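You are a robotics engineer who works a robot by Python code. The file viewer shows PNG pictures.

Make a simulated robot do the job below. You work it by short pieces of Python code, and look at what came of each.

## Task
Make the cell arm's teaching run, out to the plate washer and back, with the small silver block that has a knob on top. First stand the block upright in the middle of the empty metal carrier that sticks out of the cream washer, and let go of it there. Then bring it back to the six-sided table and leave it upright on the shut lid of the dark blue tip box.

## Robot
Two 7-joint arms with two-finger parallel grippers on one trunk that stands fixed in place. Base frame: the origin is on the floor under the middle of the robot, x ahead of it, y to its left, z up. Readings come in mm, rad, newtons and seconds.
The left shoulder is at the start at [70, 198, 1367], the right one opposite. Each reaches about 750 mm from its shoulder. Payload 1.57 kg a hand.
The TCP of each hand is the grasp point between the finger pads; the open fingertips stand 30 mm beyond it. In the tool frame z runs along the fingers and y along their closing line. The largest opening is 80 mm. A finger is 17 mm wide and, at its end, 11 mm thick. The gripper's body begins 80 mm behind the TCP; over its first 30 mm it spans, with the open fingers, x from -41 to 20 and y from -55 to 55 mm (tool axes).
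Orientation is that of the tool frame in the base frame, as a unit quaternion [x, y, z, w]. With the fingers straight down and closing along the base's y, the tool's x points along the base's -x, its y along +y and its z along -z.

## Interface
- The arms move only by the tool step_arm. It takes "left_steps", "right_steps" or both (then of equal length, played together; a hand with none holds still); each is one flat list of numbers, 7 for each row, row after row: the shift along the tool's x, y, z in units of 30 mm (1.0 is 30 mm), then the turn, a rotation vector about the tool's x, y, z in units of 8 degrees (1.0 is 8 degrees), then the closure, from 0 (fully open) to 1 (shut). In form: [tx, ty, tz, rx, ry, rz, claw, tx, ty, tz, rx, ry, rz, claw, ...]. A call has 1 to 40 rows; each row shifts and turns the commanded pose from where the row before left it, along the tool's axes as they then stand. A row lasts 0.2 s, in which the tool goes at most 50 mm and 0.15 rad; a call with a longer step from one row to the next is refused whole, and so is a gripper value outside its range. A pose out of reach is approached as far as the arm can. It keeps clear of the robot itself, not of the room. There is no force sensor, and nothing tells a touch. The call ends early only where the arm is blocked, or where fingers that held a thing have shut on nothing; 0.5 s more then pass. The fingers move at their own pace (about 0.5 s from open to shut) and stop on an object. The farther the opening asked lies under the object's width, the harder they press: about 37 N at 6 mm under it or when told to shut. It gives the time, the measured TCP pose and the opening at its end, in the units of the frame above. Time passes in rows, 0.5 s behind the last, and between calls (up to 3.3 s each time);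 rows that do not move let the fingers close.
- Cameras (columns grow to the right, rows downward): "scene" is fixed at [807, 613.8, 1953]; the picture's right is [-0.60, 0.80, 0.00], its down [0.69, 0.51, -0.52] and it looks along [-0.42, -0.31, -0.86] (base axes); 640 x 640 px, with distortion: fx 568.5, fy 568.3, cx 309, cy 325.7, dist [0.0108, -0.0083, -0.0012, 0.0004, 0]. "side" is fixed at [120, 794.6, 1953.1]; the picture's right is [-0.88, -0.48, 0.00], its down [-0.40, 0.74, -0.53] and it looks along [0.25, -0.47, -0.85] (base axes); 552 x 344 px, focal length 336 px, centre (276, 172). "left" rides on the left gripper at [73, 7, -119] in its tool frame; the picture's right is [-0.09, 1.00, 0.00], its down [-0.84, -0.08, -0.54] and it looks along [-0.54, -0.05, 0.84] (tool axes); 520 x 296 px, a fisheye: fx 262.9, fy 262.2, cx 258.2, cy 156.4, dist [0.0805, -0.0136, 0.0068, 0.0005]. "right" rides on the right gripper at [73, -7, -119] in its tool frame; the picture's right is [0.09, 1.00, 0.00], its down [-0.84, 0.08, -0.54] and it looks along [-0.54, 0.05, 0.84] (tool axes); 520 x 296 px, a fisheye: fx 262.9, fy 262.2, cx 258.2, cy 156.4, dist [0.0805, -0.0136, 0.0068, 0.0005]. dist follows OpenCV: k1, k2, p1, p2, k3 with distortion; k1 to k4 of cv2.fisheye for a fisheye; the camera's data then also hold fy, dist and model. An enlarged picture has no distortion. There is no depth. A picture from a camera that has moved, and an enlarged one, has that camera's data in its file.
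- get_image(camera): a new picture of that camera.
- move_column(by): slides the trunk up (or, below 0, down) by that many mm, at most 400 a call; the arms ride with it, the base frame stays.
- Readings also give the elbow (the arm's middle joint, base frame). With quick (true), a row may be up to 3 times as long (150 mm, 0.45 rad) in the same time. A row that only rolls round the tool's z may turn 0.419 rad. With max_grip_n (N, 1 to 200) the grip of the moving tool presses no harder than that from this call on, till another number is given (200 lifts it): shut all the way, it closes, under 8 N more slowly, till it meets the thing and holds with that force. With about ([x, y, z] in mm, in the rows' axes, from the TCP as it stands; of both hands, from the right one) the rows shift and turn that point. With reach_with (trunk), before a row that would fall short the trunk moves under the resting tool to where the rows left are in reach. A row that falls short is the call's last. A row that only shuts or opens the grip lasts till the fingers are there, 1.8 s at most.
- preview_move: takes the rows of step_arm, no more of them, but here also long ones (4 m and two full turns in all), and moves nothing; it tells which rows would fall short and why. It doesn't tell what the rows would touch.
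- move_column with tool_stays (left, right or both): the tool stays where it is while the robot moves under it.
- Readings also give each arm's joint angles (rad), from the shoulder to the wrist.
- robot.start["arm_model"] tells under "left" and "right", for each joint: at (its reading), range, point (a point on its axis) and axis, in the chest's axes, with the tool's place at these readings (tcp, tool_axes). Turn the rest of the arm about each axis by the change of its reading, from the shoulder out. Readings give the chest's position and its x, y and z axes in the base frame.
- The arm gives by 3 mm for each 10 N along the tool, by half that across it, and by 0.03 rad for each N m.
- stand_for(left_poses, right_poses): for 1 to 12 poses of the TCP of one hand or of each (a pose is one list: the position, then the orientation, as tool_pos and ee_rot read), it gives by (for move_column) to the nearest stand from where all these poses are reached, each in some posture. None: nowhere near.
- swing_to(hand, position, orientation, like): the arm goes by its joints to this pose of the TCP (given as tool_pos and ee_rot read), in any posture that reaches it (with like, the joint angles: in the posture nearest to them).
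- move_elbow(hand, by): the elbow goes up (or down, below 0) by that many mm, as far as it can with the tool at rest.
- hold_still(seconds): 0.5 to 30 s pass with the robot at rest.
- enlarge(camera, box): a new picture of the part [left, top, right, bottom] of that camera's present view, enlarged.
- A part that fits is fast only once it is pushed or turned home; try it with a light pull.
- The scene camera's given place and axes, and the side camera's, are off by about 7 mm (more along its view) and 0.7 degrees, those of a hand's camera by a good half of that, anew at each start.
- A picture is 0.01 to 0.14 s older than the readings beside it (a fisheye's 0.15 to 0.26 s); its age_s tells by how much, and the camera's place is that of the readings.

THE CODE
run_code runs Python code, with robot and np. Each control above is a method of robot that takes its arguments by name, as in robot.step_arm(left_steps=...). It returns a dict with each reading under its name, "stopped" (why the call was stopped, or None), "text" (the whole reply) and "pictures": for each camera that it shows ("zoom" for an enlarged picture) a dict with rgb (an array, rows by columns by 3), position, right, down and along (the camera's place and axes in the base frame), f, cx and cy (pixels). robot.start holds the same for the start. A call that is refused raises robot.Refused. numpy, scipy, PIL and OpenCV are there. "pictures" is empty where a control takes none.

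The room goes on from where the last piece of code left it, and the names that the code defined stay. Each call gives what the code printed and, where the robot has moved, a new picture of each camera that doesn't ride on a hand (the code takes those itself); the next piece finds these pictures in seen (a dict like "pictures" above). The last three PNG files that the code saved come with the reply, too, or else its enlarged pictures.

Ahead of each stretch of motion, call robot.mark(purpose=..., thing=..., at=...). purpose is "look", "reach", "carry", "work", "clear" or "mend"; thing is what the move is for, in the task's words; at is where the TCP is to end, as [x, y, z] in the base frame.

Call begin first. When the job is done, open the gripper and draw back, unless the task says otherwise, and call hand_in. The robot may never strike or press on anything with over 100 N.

Request:
begin()

```text
The code runs in /workdir/runs/start0.
time: 0.0
left_tool_pos: [364.6, 399.5, 1321.8]
left_ee_rot: [0.0, 1.0, -0.002, -0.001]
left_grip_width: 80.2
left_joint angles: [0.229, 1.908, 0.155, 1.944, 2.03, -1.794, 0.414]
left_elbow: [75.9, 433.4, 1458.7]
right_tool_pos: [564.3, -70.9, 1074.1]
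right_ee_rot: [-0.001, 1.0, -0.002, -0.001]
right_grip_width: 79.9
right_joint angles: [0.929, -0.183, -0.426, 0.908, 0.241, -1.819, 0.463]
right_elbow: [280.9, -143.1, 1238.4]
trunk travel left (down, up): [-940.0, 0.0]
chest position: [3.2, 1.5, 1365.8]
chest axes: [[1.0, 0.0, -0.0026], [0.0, 1.0, -0.0014], [0.0026, 0.0014, 1.0]]
at 0 s; pictures: scene, side
```

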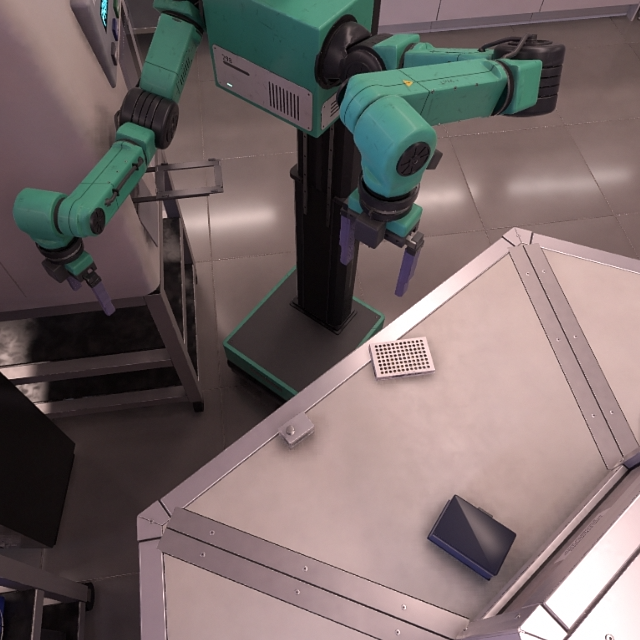

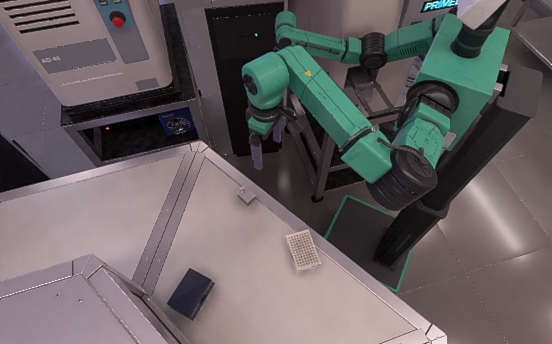

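```python
print(robot.start.keys())
print(robot.start['text'])
print(robot.start['arm_model'])
from PIL import Image
def sv(p,name): Image.fromarray(p['rgb']).save(name)
for k,p in robot.start['pictures'].items():
    print(k,{a:b for a,b in p.items() if a!='rgb'})
r=robot.enlarge(camera='scene',box=[260,395,340,475]); z1=r['pictures']['zoom']; sv(z1,'z1.png')
print({a:b for a,b in z1.items() if a!='rgb'}, z1['rgb'].shape)
r=robot.enlarge(camera='side',box=[220,172,276,222]); z2=r['pictures']['zoom']; sv(z2,'z2.png')
r=robot.enlarge(camera='scene',box=[125,125,235,235]); z3=r['pictures']['zoom']; sv(z3,'z3.png')
```

```text
dict_keys(['stopped', 'text', 'time', 'left_tool_pos', 'left_ee_rot', 'left_grip_width', 'left_joint angles', 'left_elbow', 'right_tool_pos', 'right_ee_rot', 'right_grip_width', 'right_joint angles', 'right_elbow', 'trunk travel left (down, up)', 'chest position', 'chest axes', 'pictures', 'arm_model'])
time: 0.0
left_tool_pos: [364.6, 399.5, 1321.8]
left_ee_rot: [0.0, 1.0, -0.002, -0.001]
left_grip_width: 80.2
left_joint angles: [0.229, 1.908, 0.155, 1.944, 2.03, -1.794, 0.414]
left_elbow: [75.9, 433.4, 1458.7]
right_tool_pos: [564.3, -70.9, 1074.1]
right_ee_rot: [-0.001, 1.0, -0.002, -0.001]
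right_grip_width: 79.9
right_joint angles: [0.929, -0.183, -0.426, 0.908, 0.241, -1.819, 0.463]
right_elbow: [280.9, -143.1, 1238.4]
trunk travel left (down, up): [-940.0, 0.0]
chest position: [3.2, 1.5, 1365.8]
chest axes: [[1.0, 0.0, -0.0026], [0.0, 1.0, -0.0014], [0.0026, 0.0014, 1.0]]
{'left': {'at': [0.22916, 1.90695, 0.15499, 1.94517, 2.03017, -1.7949, 0.41417], 'range': [[-1.15192, 2.96706], [-0.40143, 2.56563], [-2.56563, 2.56563], [0.03491, 2.51327], [-2.86234, 2.86234], [-2.00713, 2.00713], [-3.00197, 3.00197]], 'point': [[66.5, 131.7, 0.7], [66.5, 196.5, 0.7], [60.8, 267.2, 24.9], [73.4, 430.8, 91.5], [162.2, 418.8, 124.2], [358.2, 395.2, 168.0], [358.4, 395.3, 113.0]], 'axis': [[0.0, -1.0, -0.0014], [0.9733, -0.0003, 0.2297], [0.0758, -0.9436, -0.3224], [0.3644, 0.3271, -0.8719], [-0.8916, 0.3929, -0.2253], [-0.4026, -0.9154, -0.0032], [-0.0041, -0.0017, 1.0]], 'slides': [False, False, False, False, False, False, False], 'tcp': [359.1, 395.6, -42.0], 'tool_axes': [[-1.0, 0.0002, -0.0041], [0.0002, 1.0, 0.0017], [0.0041, 0.0017, -1.0]]}, 'right': {'at': [0.92834, -0.18291, -0.42603, 0.90722, 0.24103, -1.81898, 0.46216], 'range': [[-1.15192, 2.96706], [-0.40143, 2.56563], [-2.56563, 2.56563], [0.03491, 2.51327], [-2.86234, 2.86234], [-2.00713, 2.00713], [-3.00197, 3.00197]], 'point': [[66.5, -135.4, 0.3], [66.5, -200.2, 0.2], [125.6, -186.5, -43.8], [277.0, -143.3, -124.9], [365.1, -106.8, -128.2], [558.8, -74.5, -79.8], [559.0, -74.4, -134.8]], 'axis': [[0.0, -1.0, -0.0014], [-0.5971, 0.0011, -0.8021], [0.7888, 0.1827, -0.5869], [0.3797, -0.8957, 0.2314], [0.8667, 0.4319, 0.2497], [0.4459, -0.8951, 0.0003], [0.0038, 0.0016, -1.0]], 'slides': [False, False, False, False, False, False, False], 'tcp': [559.6, -74.2, -289.8], 'tool_axes': [[-1.0, -0.0001, -0.0038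], [-0.0001, 1.0, 0.0016], [0.0038, 0.0016, -1.0]]}}
scene {'position': array([ 807. ,  613.8, 1953. ]), 'right': array([-0.5983,  0.8013,  0.    ]), 'down': array([ 0.6853,  0.5116, -0.5183]), 'along': array([-0.4153, -0.3101, -0.8552]), 'f': 568.5, 'cx': 309.0, 'cy': 325.7, 'fy': 568.3, 'dist': array([ 0.0108, -0.0083, -0.0012,  0.0004,  0.    ]), 'model': 'radial', 'age_s': 0.074}
right {'position': array([ 491.7,  -78.2, 1194.6]), 'right': array([-9.210e-02,  9.957e-01, -9.000e-04]), 'down': array([0.8367, 0.0779, 0.5421]), 'along': array([ 0.5398,  0.0491, -0.8403]), 'f': 262.9, 'cx': 258.2, 'cy': 156.4, 'fy': 262.2, 'dist': array([ 0.0805, -0.0136,  0.0068,  0.0005]), 'model': 'fisheye', 'age_s': 0.215}
left {'position': array([ 291.6,  406. , 1439.9]), 'right': array([ 0.092 ,  0.9957, -0.0017]), 'down': array([ 0.8382, -0.0765,  0.54  ]), 'along': array([ 0.5375, -0.0512, -0.8418]), 'f': 262.9, 'cx': 258.2, 'cy': 156.4, 'fy': 262.2, 'dist': array([ 0.0805, -0.0136,  0.0068,  0.0005]), 'model': 'fisheye', 'age_s': 0.176}
side {'position': array([ 120. ,  794.6, 1953.1]), 'right': array([-0.8786, -0.4775,  0.    ]), 'down': array([-0.4047,  0.7445, -0.531 ]), 'along': array([ 0.2535, -0.4665, -0.8474]), 'f': 336.4, 'cx': 276.0, 'cy': 172.0, 'age_s': 0.044}
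{'position': array([ 807. ,  613.8, 1953. ]), 'right': array([-0.5983,  0.8013,  0.    ]), 'down': array([ 0.6853,  0.5116, -0.5183]), 'along': array([-0.4153, -0.3101, -0.8552]), 'f': 4545.0, 'cx': 391.9, 'cy': -554.7, 'age_s': 0.074} (640, 640, 3)
at 0 s; pictures: z1.png, z2.png, z3.png
```

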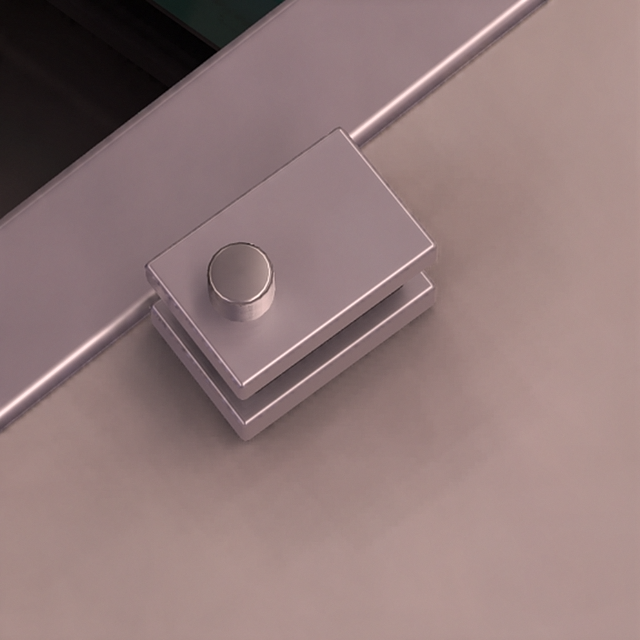

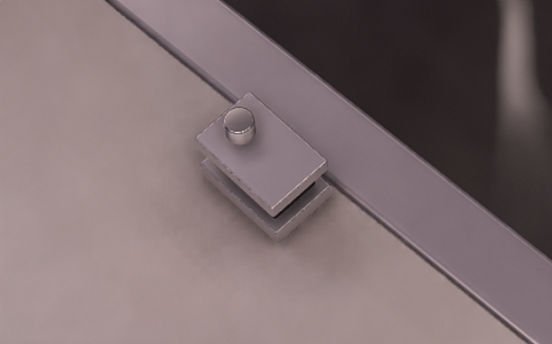

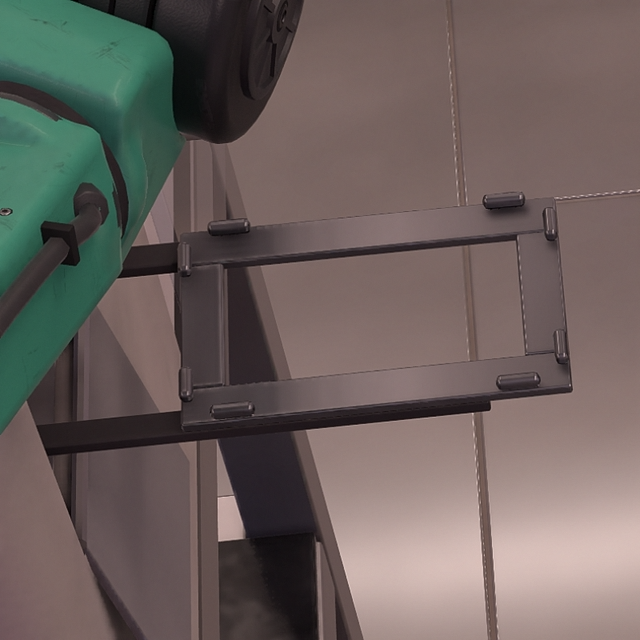

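```python
r=robot.enlarge(camera='side',box=[330,55,426,125]); z4=r['pictures']['zoom']; sv(z4,'z4.png')
print({a:b for a,b in z4.items() if a!='rgb'}, z4['rgb'].shape)
print({a:b for a,b in z2.items() if a!='rgb'}, z2['rgb'].shape)
sv(robot.start['pictures']['right'],'r.png'); sv(robot.start['pictures']['left'],'l.png')
```

```text
{'position': array([ 120. ,  794.6, 1953.1]), 'right': array([-0.8786, -0.4775,  0.    ]), 'down': array([-0.4047,  0.7445, -0.531 ]), 'along': array([ 0.2535, -0.4665, -0.8474]), 'f': 1653.2, 'cx': -225.3, 'cy': 575.0, 'age_s': 0.044} (344, 552, 3)
{'position': array([ 120. ,  794.6, 1953.1]), 'right': array([-0.8786, -0.4775,  0.    ]), 'down': array([-0.4047,  0.7445, -0.531 ]), 'along': array([ 0.2535, -0.4665, -0.8474]), 'f': 2314.5, 'cx': 468.6, 'cy': 0.0, 'age_s': 0.044} (344, 552, 3)
at 0 s; pictures: z4.png, r.png, l.png
```

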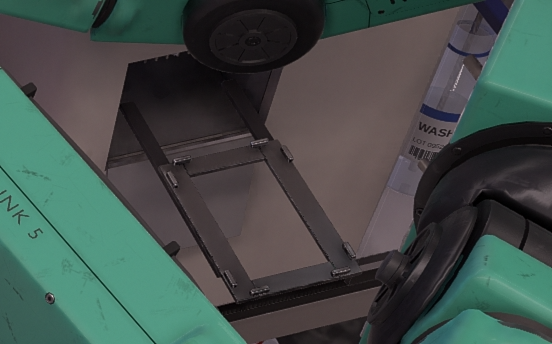

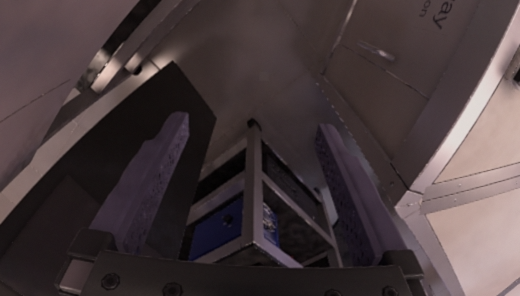

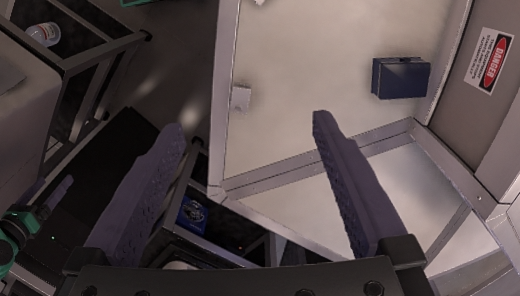

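```python
import cv2
from scipy.spatial.transform import Rotation as R
np.set_printoptions(precision=2,suppress=True,linewidth=150)
def ray(p,uv):
    u,v=uv
    K=np.array([[p['f'],0,p['cx']],[0,p.get('fy',p['f']),p['cy']],[0,0,1.]])
    pt=np.array([[[u,v]]],float)
    if p.get('model')=='fisheye': x,y=cv2.fisheye.undistortPoints(pt,K,np.array(p['dist']))[0,0]
    elif 'dist' in p: x,y=cv2.undistortPoints(pt,K,np.array(p['dist']))[0,0]
    else: x,y=(u-p['cx'])/p['f'],(v-p['cy'])/p['f']
    d=x*np.array(p['right'])+y*np.array(p['down'])+np.array(p['along'])
    return np.array(p['position'],float),d/np.linalg.norm(d)
def tri(*obs):
    A=np.zeros((3,3));b=np.zeros(3);rs=[]
    for p,uv in obs:
        o,d=ray(p,uv);M=np.eye(3)-np.outer(d,d);A+=M;b+=M@o;rs.append((o,M))
    X=np.linalg.solve(A,b)
    return X,[round(float(np.linalg.norm(M@(X-o))),1) for o,M in rs]
def onz(p,uv,z):
    o,d=ray(p,uv);return o+d*(z-o[2])/d[2]
def proj(p,X):
    X=np.atleast_2d(np.array(X,float))-p['position']
    C=np.stack([X@p['right'],X@p['down'],X@p['along']],1)
    K=np.array([[p['f'],0,p['cx']],[0,p.get('fy',p['f']),p['cy']],[0,0,1.]])
    if p.get('model')=='fisheye': return cv2.fisheye.projectPoints(C[None],np.zeros(3),np.zeros(3),K,np.array(p['dist']))[0][0]
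    return cv2.projectPoints(C,np.zeros(3),np.zeros(3),K,np.array(p.get('dist',np.zeros(5))))[0][:,0]
print('block')
bl=[((146,266),(249,92)),((338,127),(327,162)),((436,246),(273,208)),((243,388),(196,138)),((241,272),(239,119)),((246,441),(277,241))]
for a,b in bl: print(tri((z1,a),(z2,b)))
print('carrier')
ca=[((178,235),(279,140)),((555,198),(364,273)),((572,388),(238,301)),((182,428),(160,166)),((224,265),(265,158)),((517,235),(329,262)),((526,356),(251,280)),((229,384),(189,175))]
for a,b in ca: print(tri((z3,a),(z4,b)))
r=robot.enlarge(camera='scene',box=[418,483,526,591]); z5=r['pictures']['zoom']; sv(z5,'z5.png')
r=robot.enlarge(camera='side',box=[142,262,238,324]); z6=r['pictures']['zoom']; sv(z6,'z6.png')
r=robot.enlarge(camera='left',box=[350,45,455,110]); z7=r['pictures']['zoom']; sv(z7,'z7.png')
```

```text
block
(array([514.48, 316.99, 886.2 ]), [3.3, 3.3])
(array([456.79, 333.21, 886.41]), [2.9, 2.9])
(array([467.51, 371.04, 887.51]), [3.9, 3.9])
(array([524.64, 354.64, 885.98]), [4.0, 4.0])
(array([505.51, 340.01, 900.22]), [3.7, 3.7])
(array([499.87, 331.87, 748.02]), [3.7, 3.7])
carrier
(array([ 237.51, -239.57, 1048.44]), [0.8, 0.8])
(array([ 137.05, -135.05, 1050.93]), [0.5, 0.5])
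(array([ 208.37,  -64.43, 1051.11]), [0.4, 0.4])
(array([ 308.12, -168.33, 1048.18]), [0.0, 0.0])
(array([ 240.07, -212.02, 1051.22]), [0.4, 0.4])
(array([ 162.72, -131.24, 1053.15]), [0.7, 0.7])
(array([ 206.94,  -88.1 , 1051.59]), [0.0, 0.0])
(array([ 284.39, -165.86, 1052.47]), [0.3, 0.3])
at 0 s; pictures: z5.png, z6.png, z7.png
```

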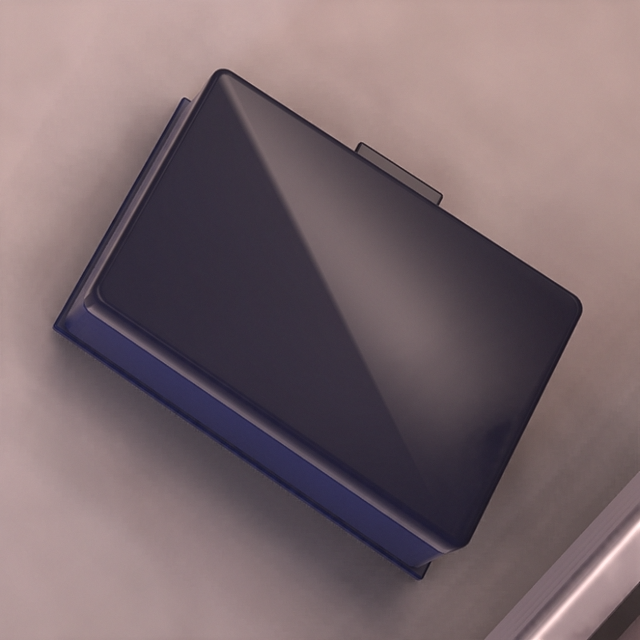

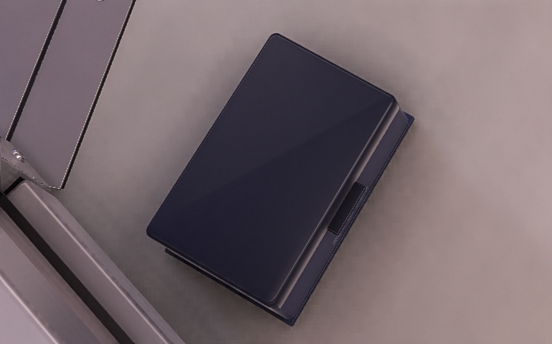

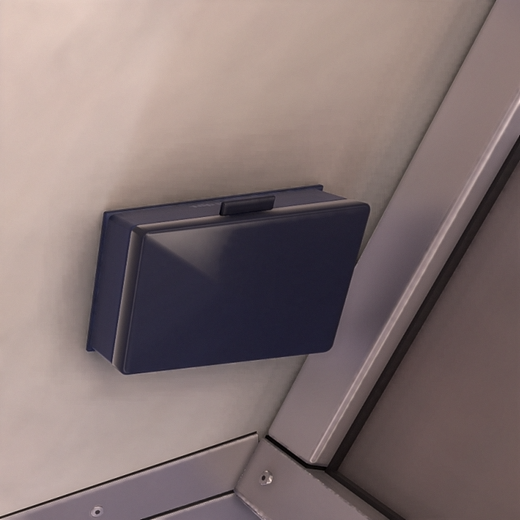

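```python
print('box')
bx=[((218,66),(398,96),(143,232)),((585,303),(275,308),(371,202)),((464,552),(144,234),(331,352)),((94,297),(274,31),(124,375))]
for a,b,c in bx: print(tri((z5,a),(z6,b)),tri((z5,a),(z7,c)),tri((z6,b),(z7,c)),tri((z5,a),(z6,b),(z7,c)))
r=robot.enlarge(camera='scene',box=[0,0,330,330]); z8=r['pictures']['zoom']; sv(z8,'z8.png')
r=robot.enlarge(camera='side',box=[260,0,500,150]); z9=r['pictures']['zoom']; 
Image.fromarray(z9['rgb']).resize((1104,688),Image.LANCZOS).save('z9.png')
r=robot.enlarge(camera='left',box=[218,75,264,121]); z10=r['pictures']['zoom']; sv(z10,'z10.png')
```

```text
box
(array([423.65, 656.98, 899.4 ]), [5.7, 5.7]) (array([425.6 , 661.92, 898.9 ]), [0.7, 0.7]) (array([419.99, 653.52, 914.47]), [2.0, 2.0]) (array([424.1 , 657.72, 903.2 ]), [5.2, 6.5, 1.5])
(array([419.28, 779.08, 897.68]), [6.4, 6.4]) (array([421.35, 784.88, 897.78]), [0.6, 0.6]) (array([415.64, 773.34, 912.74]), [2.4, 2.4]) (array([419.74, 779.39, 902.22]), [5.9, 7.3, 1.7])
(array([503.09, 782.27, 896.97]), [6.1, 6.1]) (array([505.91, 787.07, 899.58]), [0.8, 0.8]) (array([498.35, 776.59, 912.64]), [2.6, 2.6]) (array([503.55, 782.43, 902.36]), [5.5, 7.1, 2.0])
(array([506.06, 660.67, 898.82]), [6.1, 6.1]) (array([508.78, 665.55, 900.34]), [1.0, 1.0]) (array([500.56, 656.86, 915.98]), [2.2, 2.2]) (array([506.47, 661.4 , 903.63]), [5.5, 7.0, 1.8])
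at 0 s; pictures: z8.png, z9.png, z10.png
```

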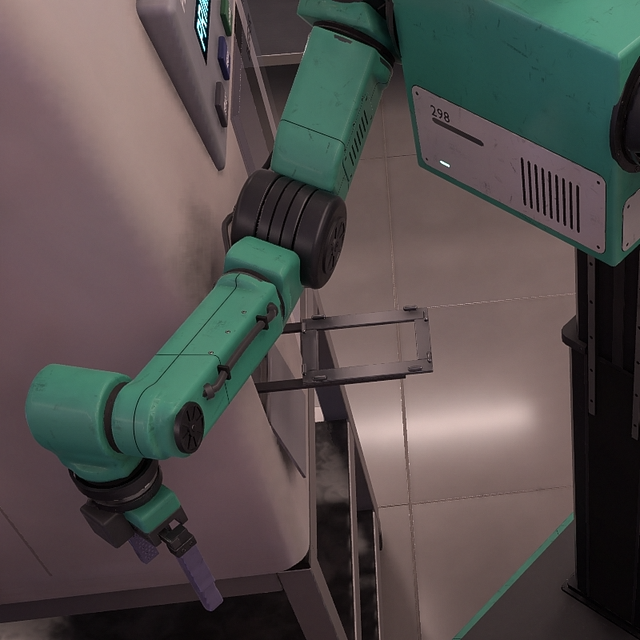

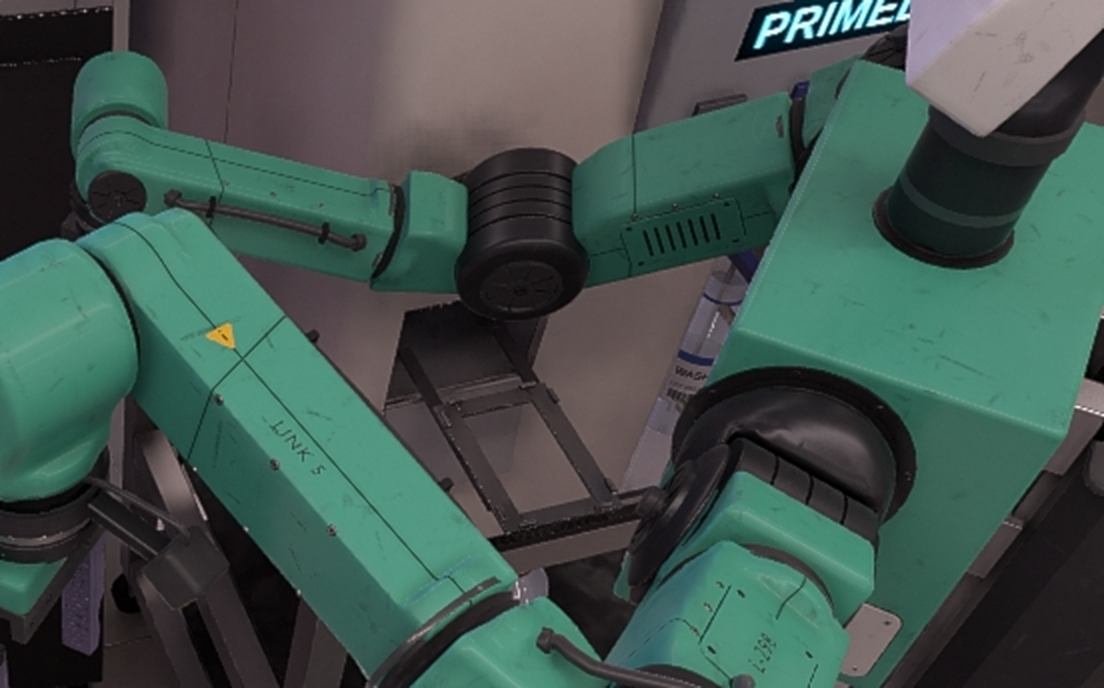

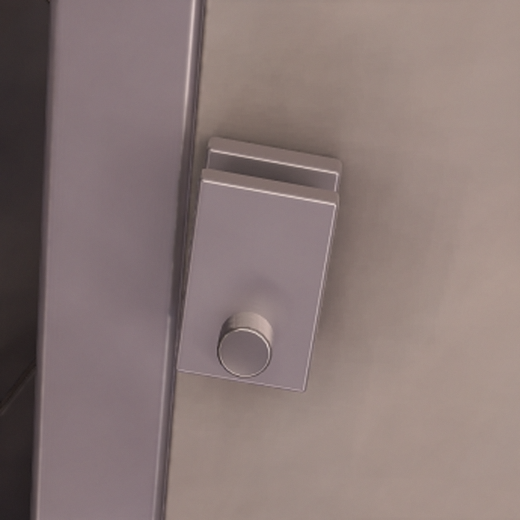

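```python
def enl(cam,box):
    return robot.enlarge(camera=cam,box=[int(b) for b in box])['pictures']['zoom']
def tile(ps,name,cols=2):
    ims=[p['rgb'] if isinstance(p,dict) else p for p in ps]
    h=max(i.shape[0] for i in ims);w=max(i.shape[1] for i in ims)
    rows=(len(ims)+cols-1)//cols
    T=np.zeros((rows*h,cols*w,3),np.uint8)
    for k,i in enumerate(ims): T[k//cols*h:k//cols*h+i.shape[0],k%cols*w:k%cols*w+i.shape[1]]=i
    Image.fromarray(T).save(name)
za=enl('scene',[325,195,435,305]); sv(za,'za.png')
zb=enl('scene',[30,225,130,325]); sv(zb,'zb.png')
zc=enl('side',[216,105,328,175]); sv(zc,'zc.png')
S=robot.start
def pose(r,h): return np.array(r[h+'_tool_pos']),R.from_quat(r[h+'_ee_rot'])
for h,zs in (('left',(za,zc)),('right',(zb,))):
    p,q=pose(S,h)
    pts=p+q.apply([[0,40,30],[0,-40,30]])
    for z in zs: print(h,proj(z,pts))
print(onz(z3,(38,425),1045), onz(z4,(128,103),1045), onz(z4,(222,80),1045))
print(tri((z8,(223,168)),(z9,(620/2,160/2))))
```

```text
left [[421.61 555.64]
 [150.03 397.39]]
left [[200.83 303.73]
 [281.61 185.23]]
right [[530.3  558.24]
 [346.24 424.87]]
[ 337.28 -214.93 1045.  ] [ 356.6  -224.84 1045.  ] [ 300.66 -285.26 1045.  ]
(array([ 243.96, -285.76, 1229.86]), [2.5, 2.5])
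at 0 s; pictures: za.png, zb.png, zc.png
```

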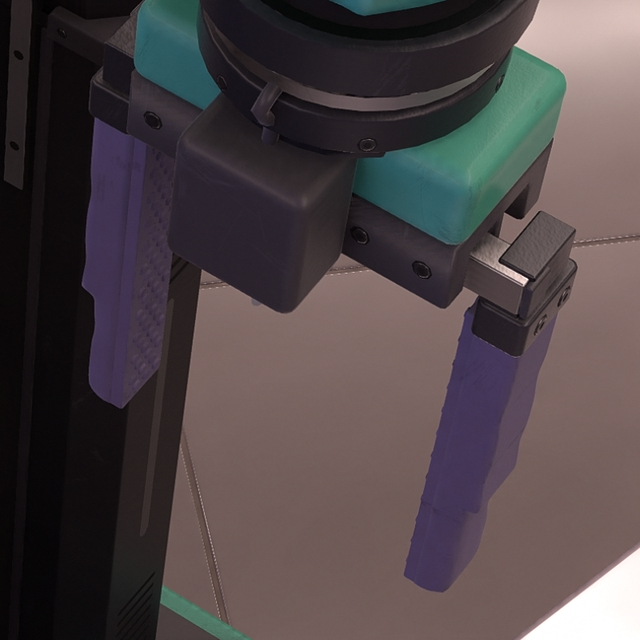

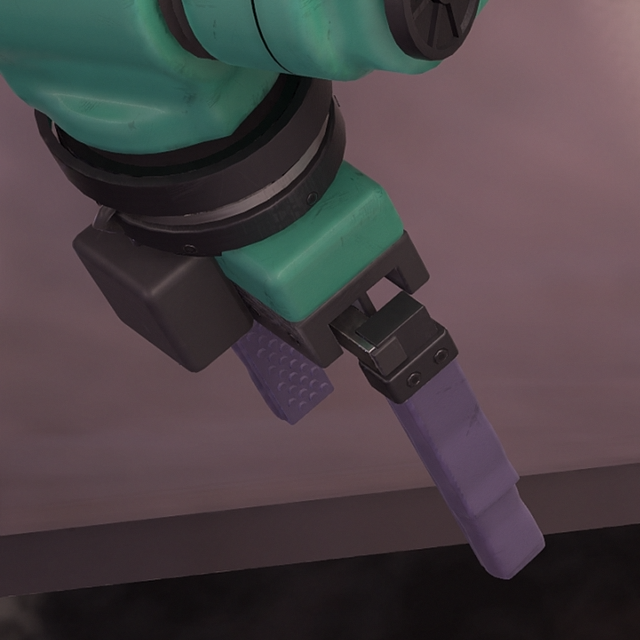

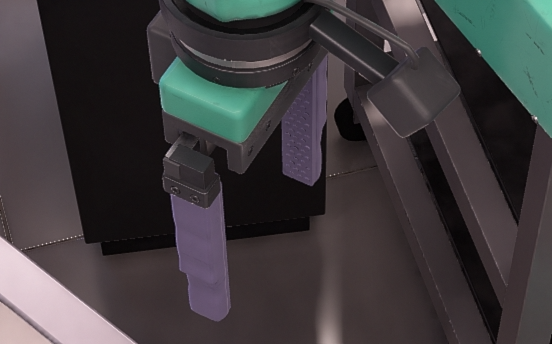

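```python
def up(p,name,s=2,gamma=0.7):
    im=(255*(p['rgb']/255.)**gamma).astype(np.uint8)
    Image.fromarray(im).resize((im.shape[1]*s,im.shape[0]*s),Image.LANCZOS).save(name)
zd=enl('left',[0,0,200,200]); up(zd,'zd.png')
ze=enl('side',[280,70,440,215]); up(ze,'ze.png')
zf=enl('scene',[60,130,260,330]); up(zf,'zf.png')
def qdown(yaw,tilt=0):
    return R.from_euler('z',yaw,degrees=True)*R.from_quat([0,1,0,0])*R.from_euler('y',tilt,degrees=True)
for yaw in (10.9,-101.7,78.3,-169.1):
    print(yaw,robot.stand_for(left_poses=[[223,-150,1085]+list(qdown(yaw).as_quat())])['text'])
print(robot.stand_for(left_poses=[[490,344,895]+list(qdown(-15.7).as_quat())])['text'])
print(robot.stand_for(left_poses=[[463,720,935]+list(qdown(0).as_quat())])['text'])
```

```text
10.9 by: -300.0
-101.7 by: -300.0
78.3 by: -300.0
-169.1 by: -300.0
by: -200.0
by: None
at 0 s; pictures: scene, side, zd.png, ze.png, zf.png
```

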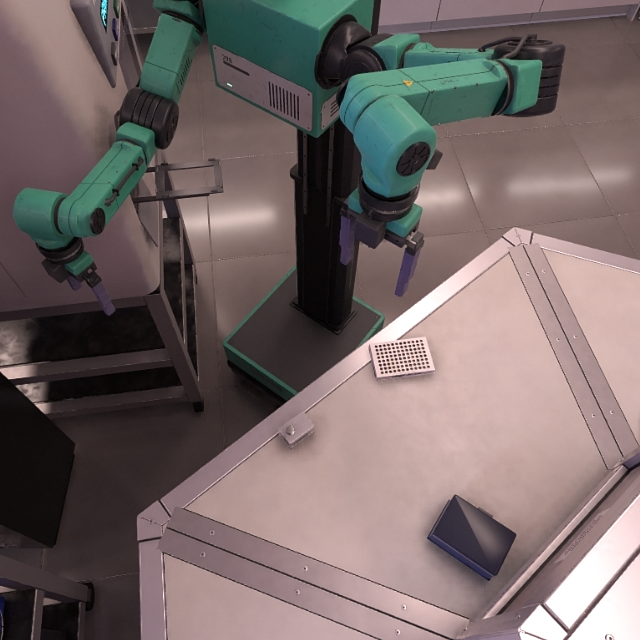

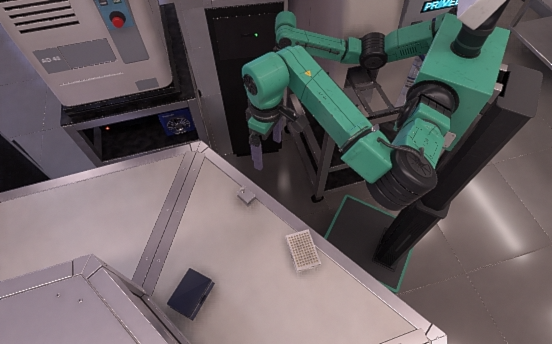

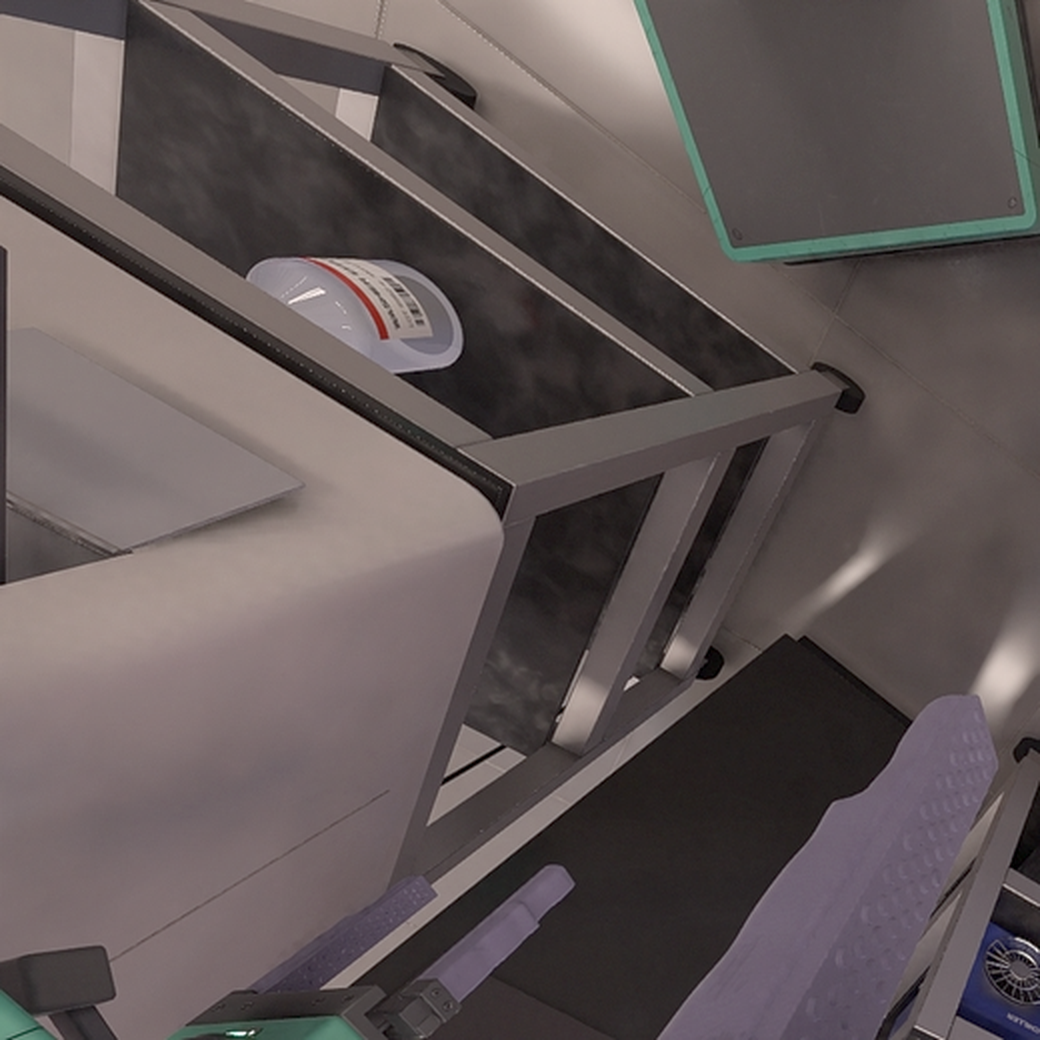

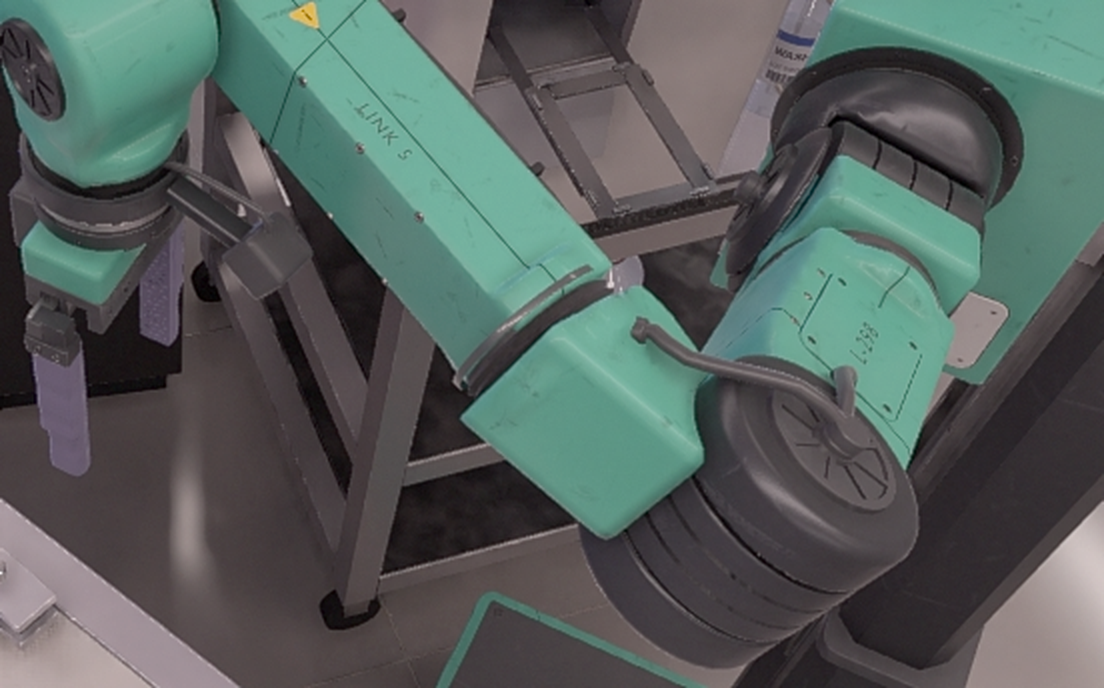

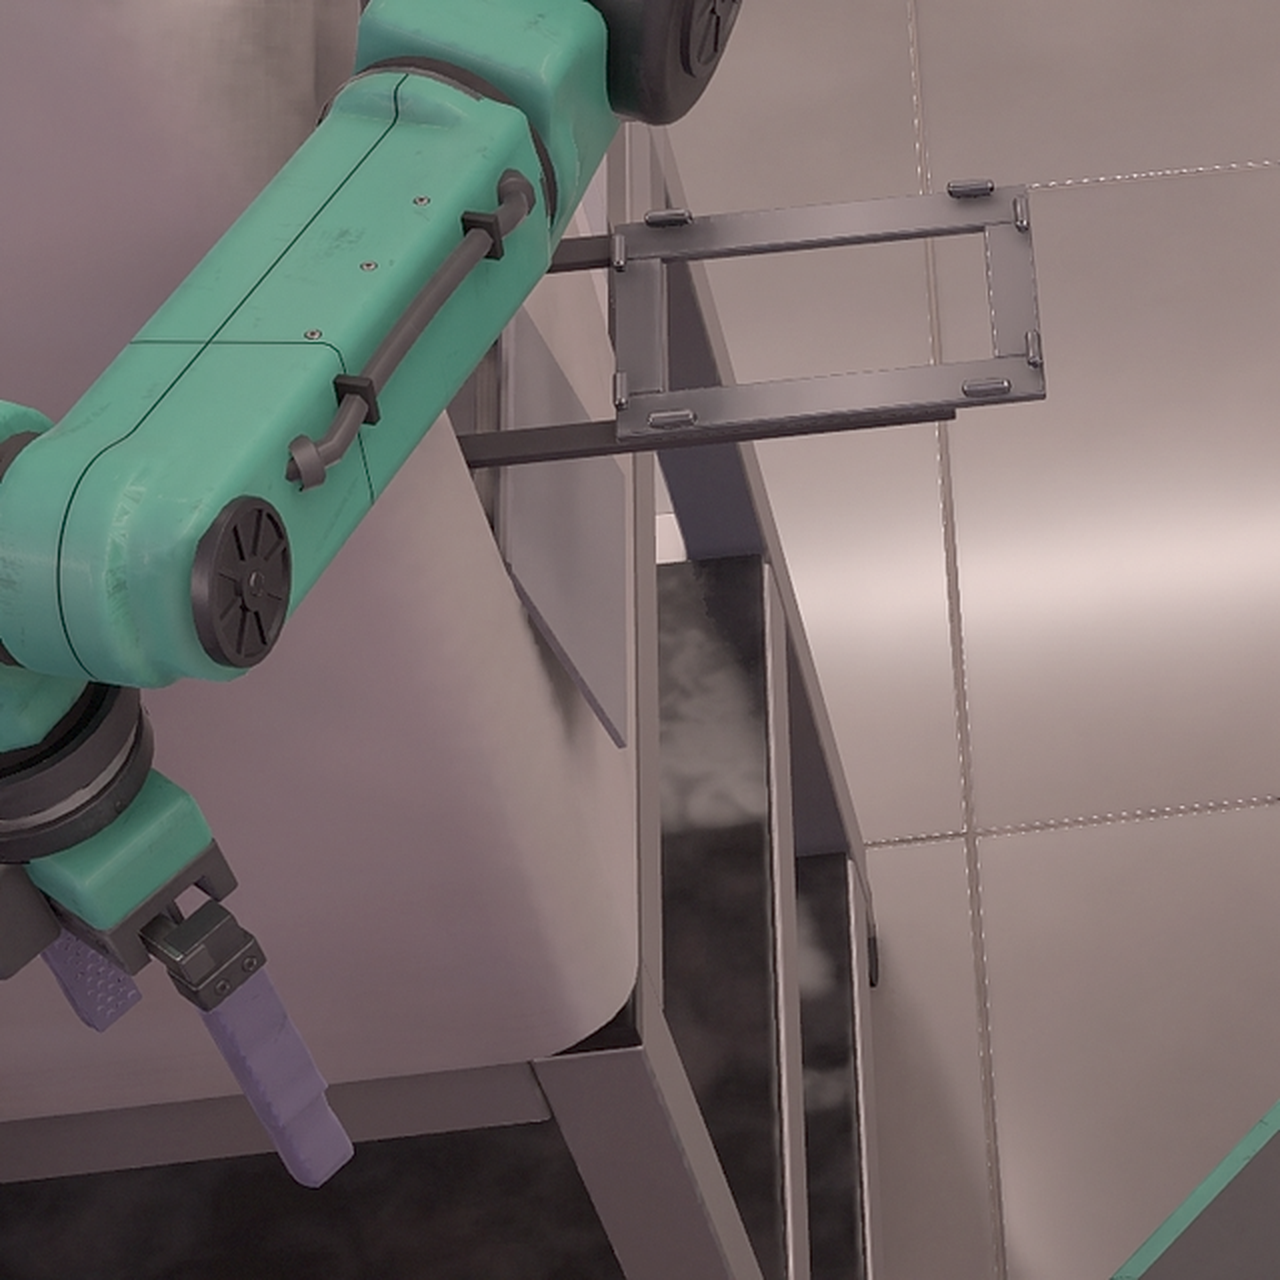

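```python
h2=lambda a,b:(a/2,b/2)
print('stand corner',tri((zd,h2(513,487)),(zf,h2(641,1046))))
print('flap corner',tri((zd,h2(303,486)),(zf,h2(625,747))))
print('hinge',tri((zd,h2(130,551)),(zf,h2(512,572))))
print('leg foot',tri((zd,h2(840,392)),(ze,h2(345,612))))
U=np.array([-0.693,0.721,0]);V=np.array([0.721,0.693,0]);Cc=np.array([223,-150,1051.])
for o in [((zd,h2(513,487)),(zf,h2(641,1046))),((zd,h2(303,486)),(zf,h2(625,747))),((zd,h2(130,551)),(zf,h2(512,572)))]:
    X=tri(*o)[0]; print((X-Cc)@U,(X-Cc)@V)
def onplane(p,uv,n,c):
    o,d=ray(p,uv); n=np.array(n,float); return o+d*(c-o@n)/(d@n)
for x in (100,110,120,130,140,150):
    print(x,onplane(z8,(612,265),[1,0,0],x),onplane(z8,(420,165),[1,0,0],x),onplane(z9,h2(737,335),[1,0,0],x),onplane(z9,h2(858,62),[1,0,0],x))
AM=S['arm_model']
def fk(h,q,chest=np.array([3.2,1.5,1365.8]),cax=None):
    m=AM[h]; Rr=np.eye(3); t=np.zeros(3); pts=[];axs=[]
    for i in range(7):
        p=np.array(m['point'][i]);a=np.array(m['axis'][i]);a=a/np.linalg.norm(a)
        pts.append(Rr@p+t);axs.append(Rr@a)
        Ri=cv2.Rodrigues(a*(q[i]-m['at'][i]))[0]
        t=Rr@(p-Ri@p)+t; Rr=Rr@Ri
    tcp=Rr@np.array(m['tcp'])+t; T=Rr@np.array(m['tool_axes']).T
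    C=np.array(S['chest axes'] if cax is None else cax).T
    return C@tcp+chest,C@T,np.array(pts)@C.T+chest,np.array(axs)@C.T
for h in ('left','right'):
    print(fk(h,S[h+'_joint angles'])[:2]); print(fk(h,np.zeros(7)))
```

```text
stand corner (array([ 375.41, -181.98,  754.34]), [0.1, 0.1])
flap corner (array([ 342.97, -171.27,  917.7 ]), [0.1, 0.1])
hinge (array([ 355.33, -181.74, 1013.55]), [1.2, 1.2])
leg foot (array([ 375.52, -221.65,    0.63]), [2.7, 2.7])
-128.67704711039232 87.72247175673853
-98.47546913342846 71.75459962959607
-114.58779180682843 73.41980325490223
100 [ 100.    101.81 1208.37] [ 100.   -149.76 1211.56] [  100.   -3276.93 -1207.31] [   100.   -11897.09  -5200.3 ]
110 [ 110.    109.05 1218.91] [ 110.   -138.96 1222.05] [  110.   -1241.17   372.9 ] [  110.   -5551.24 -1623.6 ]
120 [ 120.    116.29 1229.44] [ 120.   -128.16 1232.53] [ 120.   794.6 1953.1] [ 120.   794.6 1953.1]
130 [ 130.    123.53 1239.97] [ 130.   -117.36 1243.02] [ 130.   2830.37 3533.3 ] [ 130.   7140.44 5529.8 ]
140 [ 140.    130.78 1250.5 ] [ 140.   -106.56 1253.51] [ 140.   4866.13 5113.51] [  140.   13486.29  9106.5 ]
150 [ 150.    138.02 1261.04] [ 150.    -95.76 1263.99] [ 150.   6901.9  6693.71] [  150.   19832.13 12683.2 ]
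(array([ 362.41,  397.35, 1322.61]), array([[-1., -0.,  0.],
       [-0.,  1.,  0.],
       [-0.,  0., -1.]]))
(array([ 69.68, 255.56, 621.08]), array([[-1.,  0., -0.],
       [ 0.,  1.,  0.],
       [ 0.,  0., -1.]]), array([[  69.7 ,  133.2 , 1366.14],
       [  69.68,  198.  , 1366.05],
       [  69.67,  198.05, 1291.11],
       [  97.51,  198.  , 1116.23],
       [  69.73,  198.08, 1024.97],
       [  69.66,  255.53,  831.09],
       [  69.63,  255.52,  776.09]]), array([[-0., -1.,  0.],
       [ 1.,  0.,  0.],
       [ 0., -0.,  1.],
       [-0., -1.,  0.],
       [ 0., -0.,  1.],
       [-0., -1., -0.],
       [ 0., -0.,  1.]]))
(array([ 562.33,  -72.96, 1075.2 ]), array([[-1.,  0.,  0.],
       [ 0.,  1.,  0.],
       [-0.,  0., -1.]]))
(array([  69.61, -256.22,  621.05]), array([[-1., -0., -0.],
       [-0.,  1.,  0.],
       [ 0.,  0., -1.]]), array([[  69.7 , -133.9 , 1366.12],
       [  69.69, -198.7 , 1366.11],
       [  69.67, -198.69, 1291.17],
       [  97.44, -198.71, 1116.25],
       [  69.68, -198.7 , 1024.96],
       [  69.64, -256.18,  831.05],
       [  69.63, -256.17,  776.05]]), array([[-0., -1.,  0.],
       [-1., -0.,  0.],
       [-0., -0., -1.],
       [ 0., -1., -0.],
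       [-0.,  0., -1.],
       [ 0., -1.,  0.],
       [-0.,  0., -1.]]))
at 0 s; pictures: none, as the robot has not moved
```

```python
print(qdown(0,-45).as_matrix())
def Q(az,tau): return qdown(az,-tau)
def tcp_for(c,z0,az,tau,ahead=10,h=32):
    a=np.radians(az); return np.array([c[0]-ahead*np.cos(a),c[1]-ahead*np.sin(a),z0+h])
for tau in (35,40,45,50,55):
    P=[list(tcp_for((490,344),862,-15.7,tau))+list(Q(-15.7,tau).as_quat()),
       list(tcp_for((223,-150),1051,-104,tau))+list(Q(-104,tau).as_quat()),
       list(tcp_for((463,720),902,50,tau))+list(Q(50,tau).as_quat())]
    P=[[float(x) for x in p] for p in P]
    print(tau,[robot.stand_for(left_poses=[p])['text'] for p in P],robot.stand_for(left_poses=P)['text'])
def rows_between(p0,q0,poses,claws):
    out=[]
    for (p,q),c in zip(poses,claws):
        d=q0.inv().apply(p-p0)/30; w=np.degrees((q0.inv()*q).as_rotvec())/8
        out+= [float(x) for x in (*d,*w,c)]; p0,q0=p,q
    return out
p0,q0=pose(S,'left')
tau=45
W=[(tcp_for((490,344),940,-15.7,tau),Q(-15.7,tau)),(tcp_for((490,344),862,-15.7,tau),Q(-15.7,tau)),(tcp_for((450,200),1080,-45,tau),Q(-45,tau)),(tcp_for((223,-150),1090,-104,tau),Q(-104,tau)),(tcp_for((223,-150),1051,-104,tau),Q(-104,tau))]
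r=robot.preview_move(left_steps=rows_between(p0,q0,W,[0]*5)); print(r['text'],r.keys())
```

```text
[[-0.71  0.    0.71]
 [ 0.    1.    0.  ]
 [-0.71  0.   -0.71]]
35 ['by: -100.0', 'by: -300.0', 'by: None'] by: None
40 ['by: -100.0', 'by: 0.0', 'by: -200.0'] by: -300.0
45 ['by: -100.0', 'by: 0.0', 'by: -300.0'] by: -300.0
50 ['by: -100.0', 'by: 0.0', 'by: -300.0'] by: -300.0
55 ['by: -100.0', 'by: 0.0', 'by: -300.0'] by: -300.0
left hand would fall short: row 4, 5 (row 4: the arm would meet the robot's body; short by 245.0 mm and 0.611 rad; another posture of the arm reaches the last pose; with reach_with the robot looks for a place from which the rows are in reach) dict_keys(['stopped', 'text', 'left hand would fall short', 'pictures'])
at 0 s; pictures: scene, side
```

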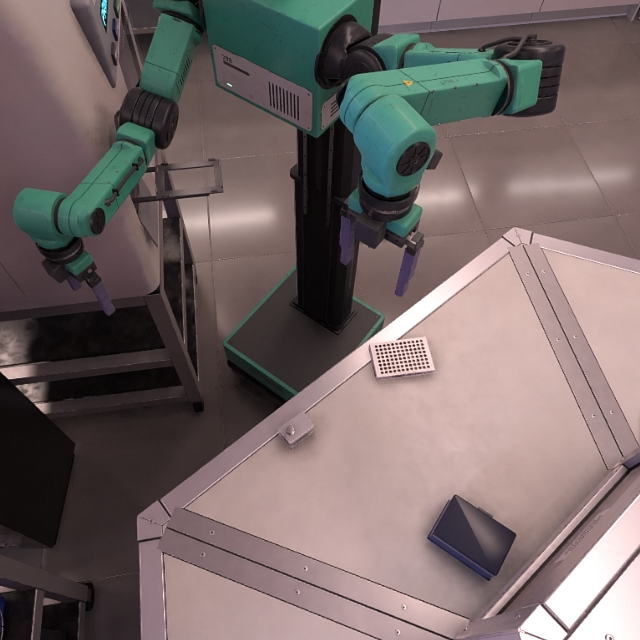

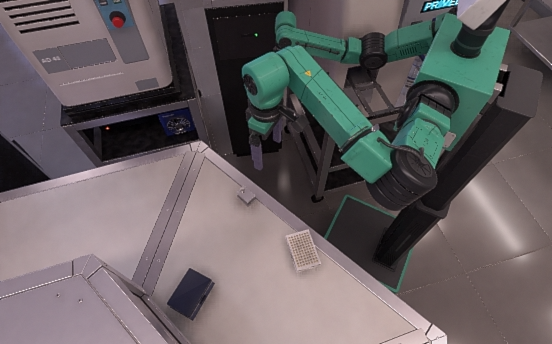

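```python
from scipy.optimize import least_squares
CH=np.array([3.2,1.5,1365.8])
def ik(h,p,q,q0,col=0,w=0.5,elbz=None):
    rg=np.array(AM[h]['range']); T=q.as_matrix(); q0=np.array(q0,float)
    def f(x):
        t,M,P,A=fk(h,x,CH+[0,0,col])
        e=[t-p,200*cv2.Rodrigues(M@T.T)[0][:,0],w*(x-q0)]
        if elbz is not None: e.append([0.1*(P[3][2]-elbz)])
        return np.concatenate(e)
    s=least_squares(f,np.clip(q0,rg[:,0]+.011,rg[:,1]-.011),bounds=(rg[:,0]+.01,rg[:,1]-.01))
    return s.x,np.linalg.norm(s.fun[:6])
qL=S['left_joint angles']
for col in (0,-150,-200):
  for tau in (45,):
    for nm,c,z,az in (('pick',(490,344),862,-15.7),('car',(223,-150),1051,-104),('box',(463,720),902,50)):
        x,e=ik('left',tcp_for(c,z,az,tau),Q(az,tau),[0.3,0.6,0.5,1.3,0.5,-0.5,0],col)
        P=fk('left',x,CH+[0,0,col])[2]
        print(col,tau,nm,x,round(e,2),'elb',P[3],'wr',P[5])
def washer_d(X):
    X=np.atleast_2d(X); u=(X-Cc)@U+129; v=(X-Cc)@V-88; r=30
    a=np.stack([u+r,v+r],1); return np.linalg.norm(np.maximum(a,0),axis=1)+np.minimum(a.max(1),0)-r
qR=np.array(S['right_joint angles'])
def arm_pts(h,q,col=0):
    t,M,P,A=fk(h,q,CH+[0,0,col])
    fe=P[4]-A[4]*194
    return dict(upper=np.linspace(P[1],P[3],8),elbow=P[3][None],fore=np.linspace(P[4],fe,8),wrist=P[5][None],hand=np.linspace(P[5],t+30*M[:,2],6),cam=(t+M@[85,0,-119])[None])
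qT=qR.copy(); qT[0]=2.0; qT[1]=-0.3; qT[3]=0.5
for s in np.linspace(0,1,9):
    q=qR+(qT-qR)*s; ap=arm_pts('right',q)
    print(round(s,2),{k:round(washer_d(v).min()) for k,v in ap.items()},ap['elbow'][0],fk('right',q)[0])
```

```text
0 45 pick [-0.12  0.44  0.03  1.5   0.83 -0.67 -0.54] 0.0 elb [  69.37  305.53 1138.85] wr [ 337.38  386.88 1042.46]
0 45 car [ 0.23  0.32 -1.15  2.32  0.73 -1.37 -0.41] 0.0 elb [ 137.72  252.85 1130.36] wr [ 261.33    3.82 1231.46]
0 45 box [ 0.87  0.83 -2.39  0.33  1.56 -0.    1.34] 21.65 elb [ 196.31  368.82 1231.93] wr [ 349.59  582.22 1092.17]
-150 45 pick [-0.24  0.58  0.19  2.01  0.78 -1.02 -0.21] 0.0 elb [  46.86  340.3  1010.1 ] wr [ 337.39  386.87 1042.47]
-150 45 car [ 0.7   0.2  -1.03  2.49  1.1  -1.59  0.03] 0.0 elb [ 240.9   224.68 1033.91] wr [ 261.32    3.82 1231.47]
-150 45 box [ 0.48  0.73  0.35  0.92  0.21 -0.91  0.27] 0.0 elb [ 176.55  370.96 1068.2 ] wr [ 361.13  598.54 1082.47]
-200 45 pick [-0.2   0.59  0.26  2.11  0.8  -1.18 -0.16] 0.0 elb [ 55.99 343.21 961.32] wr [ 337.38  386.87 1042.47]
-200 45 car [ 0.89  0.15 -0.94  2.47  1.28 -1.61  0.16] 0.0 elb [ 274.35  213.36 1020.84] wr [ 261.32    3.82 1231.47]
-200 45 box [ 0.48  0.79  0.33  1.04  0.27 -1.05  0.3 ] 0.0 elb [ 170.71  381.86 1027.54] wr [ 361.13  598.54 1082.47]
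0.0 {'upper': 95, 'elbow': 95, 'fore': 80, 'wrist': 210, 'hand': 210, 'cam': 153} [ 279.95 -141.95 1240.52] [ 562.33  -72.96 1075.2 ]
0.12 {'upper': 88, 'elbow': 88, 'fore': 76, 'wrist': 219, 'hand': 219, 'cam': 165} [ 294.09 -138.4  1270.13] [ 590.02  -71.26 1129.6 ]
0.25 {'upper': 84, 'elbow': 84, 'fore': 73, 'wrist': 224, 'hand': 224, 'cam': 175} [ 304.05 -134.85 1301.27] [ 611.38  -69.7  1186.68]
0.38 {'upper': 84, 'elbow': 84, 'fore': 73, 'wrist': 224, 'hand': 224, 'cam': 181} [ 309.68 -131.32 1333.36] [ 626.17  -68.31 1245.66]
0.5 {'upper': 86, 'elbow': 86, 'fore': 74, 'wrist': 220, 'hand': 220, 'cam': 184} [ 310.9  -127.81 1365.79] [ 634.22  -67.11 1305.76]
0.62 {'upper': 91, 'elbow': 91, 'fore': 77, 'wrist': 211, 'hand': 211, 'cam': 182} [ 307.72 -124.31 1397.95] [ 635.49  -66.1  1366.18]
0.75 {'upper': 98, 'elbow': 98, 'fore': 82, 'wrist': 199, 'hand': 199, 'cam': 177} [ 300.24 -120.82 1429.26] [ 629.99  -65.31 1426.13]
0.88 {'upper': 108, 'elbow': 108, 'fore': 90, 'wrist': 185, 'hand': 185, 'cam': 170} [ 288.64 -117.36 1459.13] [ 617.88  -64.74 1484.82]
1.0 {'upper': 120, 'elbow': 120, 'fore': 101, 'wrist': 172, 'hand': 172, 'cam': 162} [ 273.16 -113.91 1487.01] [ 599.36  -64.42 1541.5 ]
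at 0 s; pictures: none, as the robot has not moved
```

```python
def drum(h,q,col=0,r=53,l0=-52,l1=52):
    t,M,P,A=fk(h,q,CH+[0,0,col]); a=A[3]; b=np.cross(a,[0,0,1]); b/=np.linalg.norm(b); c=np.cross(a,b)
    th=np.linspace(0,2*np.pi,40)[:,None]
    return [P[3]+l*a+r*(np.cos(th)*b+np.sin(th)*c) for l in (l0,l1)]
def overlay(p,lines,name=None,s=2,gamma=0.7,col=(0,255,255)):
    im=(255*(p['rgb']/255.)**gamma).astype(np.uint8)
    im=cv2.resize(im,None,fx=s,fy=s,interpolation=cv2.INTER_CUBIC)
    for L in lines:
        uv=proj(p,L)*s
        cv2.polylines(im,[np.round(uv*16).astype(np.int32)],False,col,1,cv2.LINE_AA,4)
    if name: Image.fromarray(im).save(name)
    return im
def wout(z):
    th=np.linspace(0,np.pi/2,8)
    uv=[(-129,-300)]+[(-159+30*np.cos(t),58+30*np.sin(t)) for t in th]+[(-500,88)]
    return np.array([[*(Cc+u*U+v*V)[:2],z] for u,v in uv])
L=drum('right',qR)+[wout(z) for z in (755,1015,1240,1400)]
overlay(z8,L,'o1.png'); overlay(z9,L,'o2.png')
for q2,q3 in ((-0.32,-0.43),(-0.34,-0.7),(-0.34,-0.1)):
    qT=qR.copy(); qT[:4]=[1.95,q2,q3,0.6]
    print(q2,q3,[round(washer_d(np.vstack(drum('right',qR+(qT-qR)*s))).min()) for s in np.linspace(0,1,11)],[round(washer_d(arm_pts('right',qR+(qT-qR)*s)['fore']).min()) for s in np.linspace(0,1,11)])
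```

```text
-0.32 -0.43 [27, 22, 19, 17, 17, 19, 21, 25, 31, 38, 47] [80, 77, 76, 75, 75, 76, 78, 82, 87, 93, 99]
-0.34 -0.7 [27, 23, 20, 19, 20, 22, 26, 31, 38, 47, 58] [80, 79, 78, 77, 77, 78, 79, 82, 84, 87, 93]
-0.34 -0.1 [27, 22, 19, 18, 19, 21, 25, 29, 34, 41, 49] [80, 77, 76, 75, 76, 78, 82, 86, 92, 99, 107]
at 0 s; pictures: o1.png, o2.png
```

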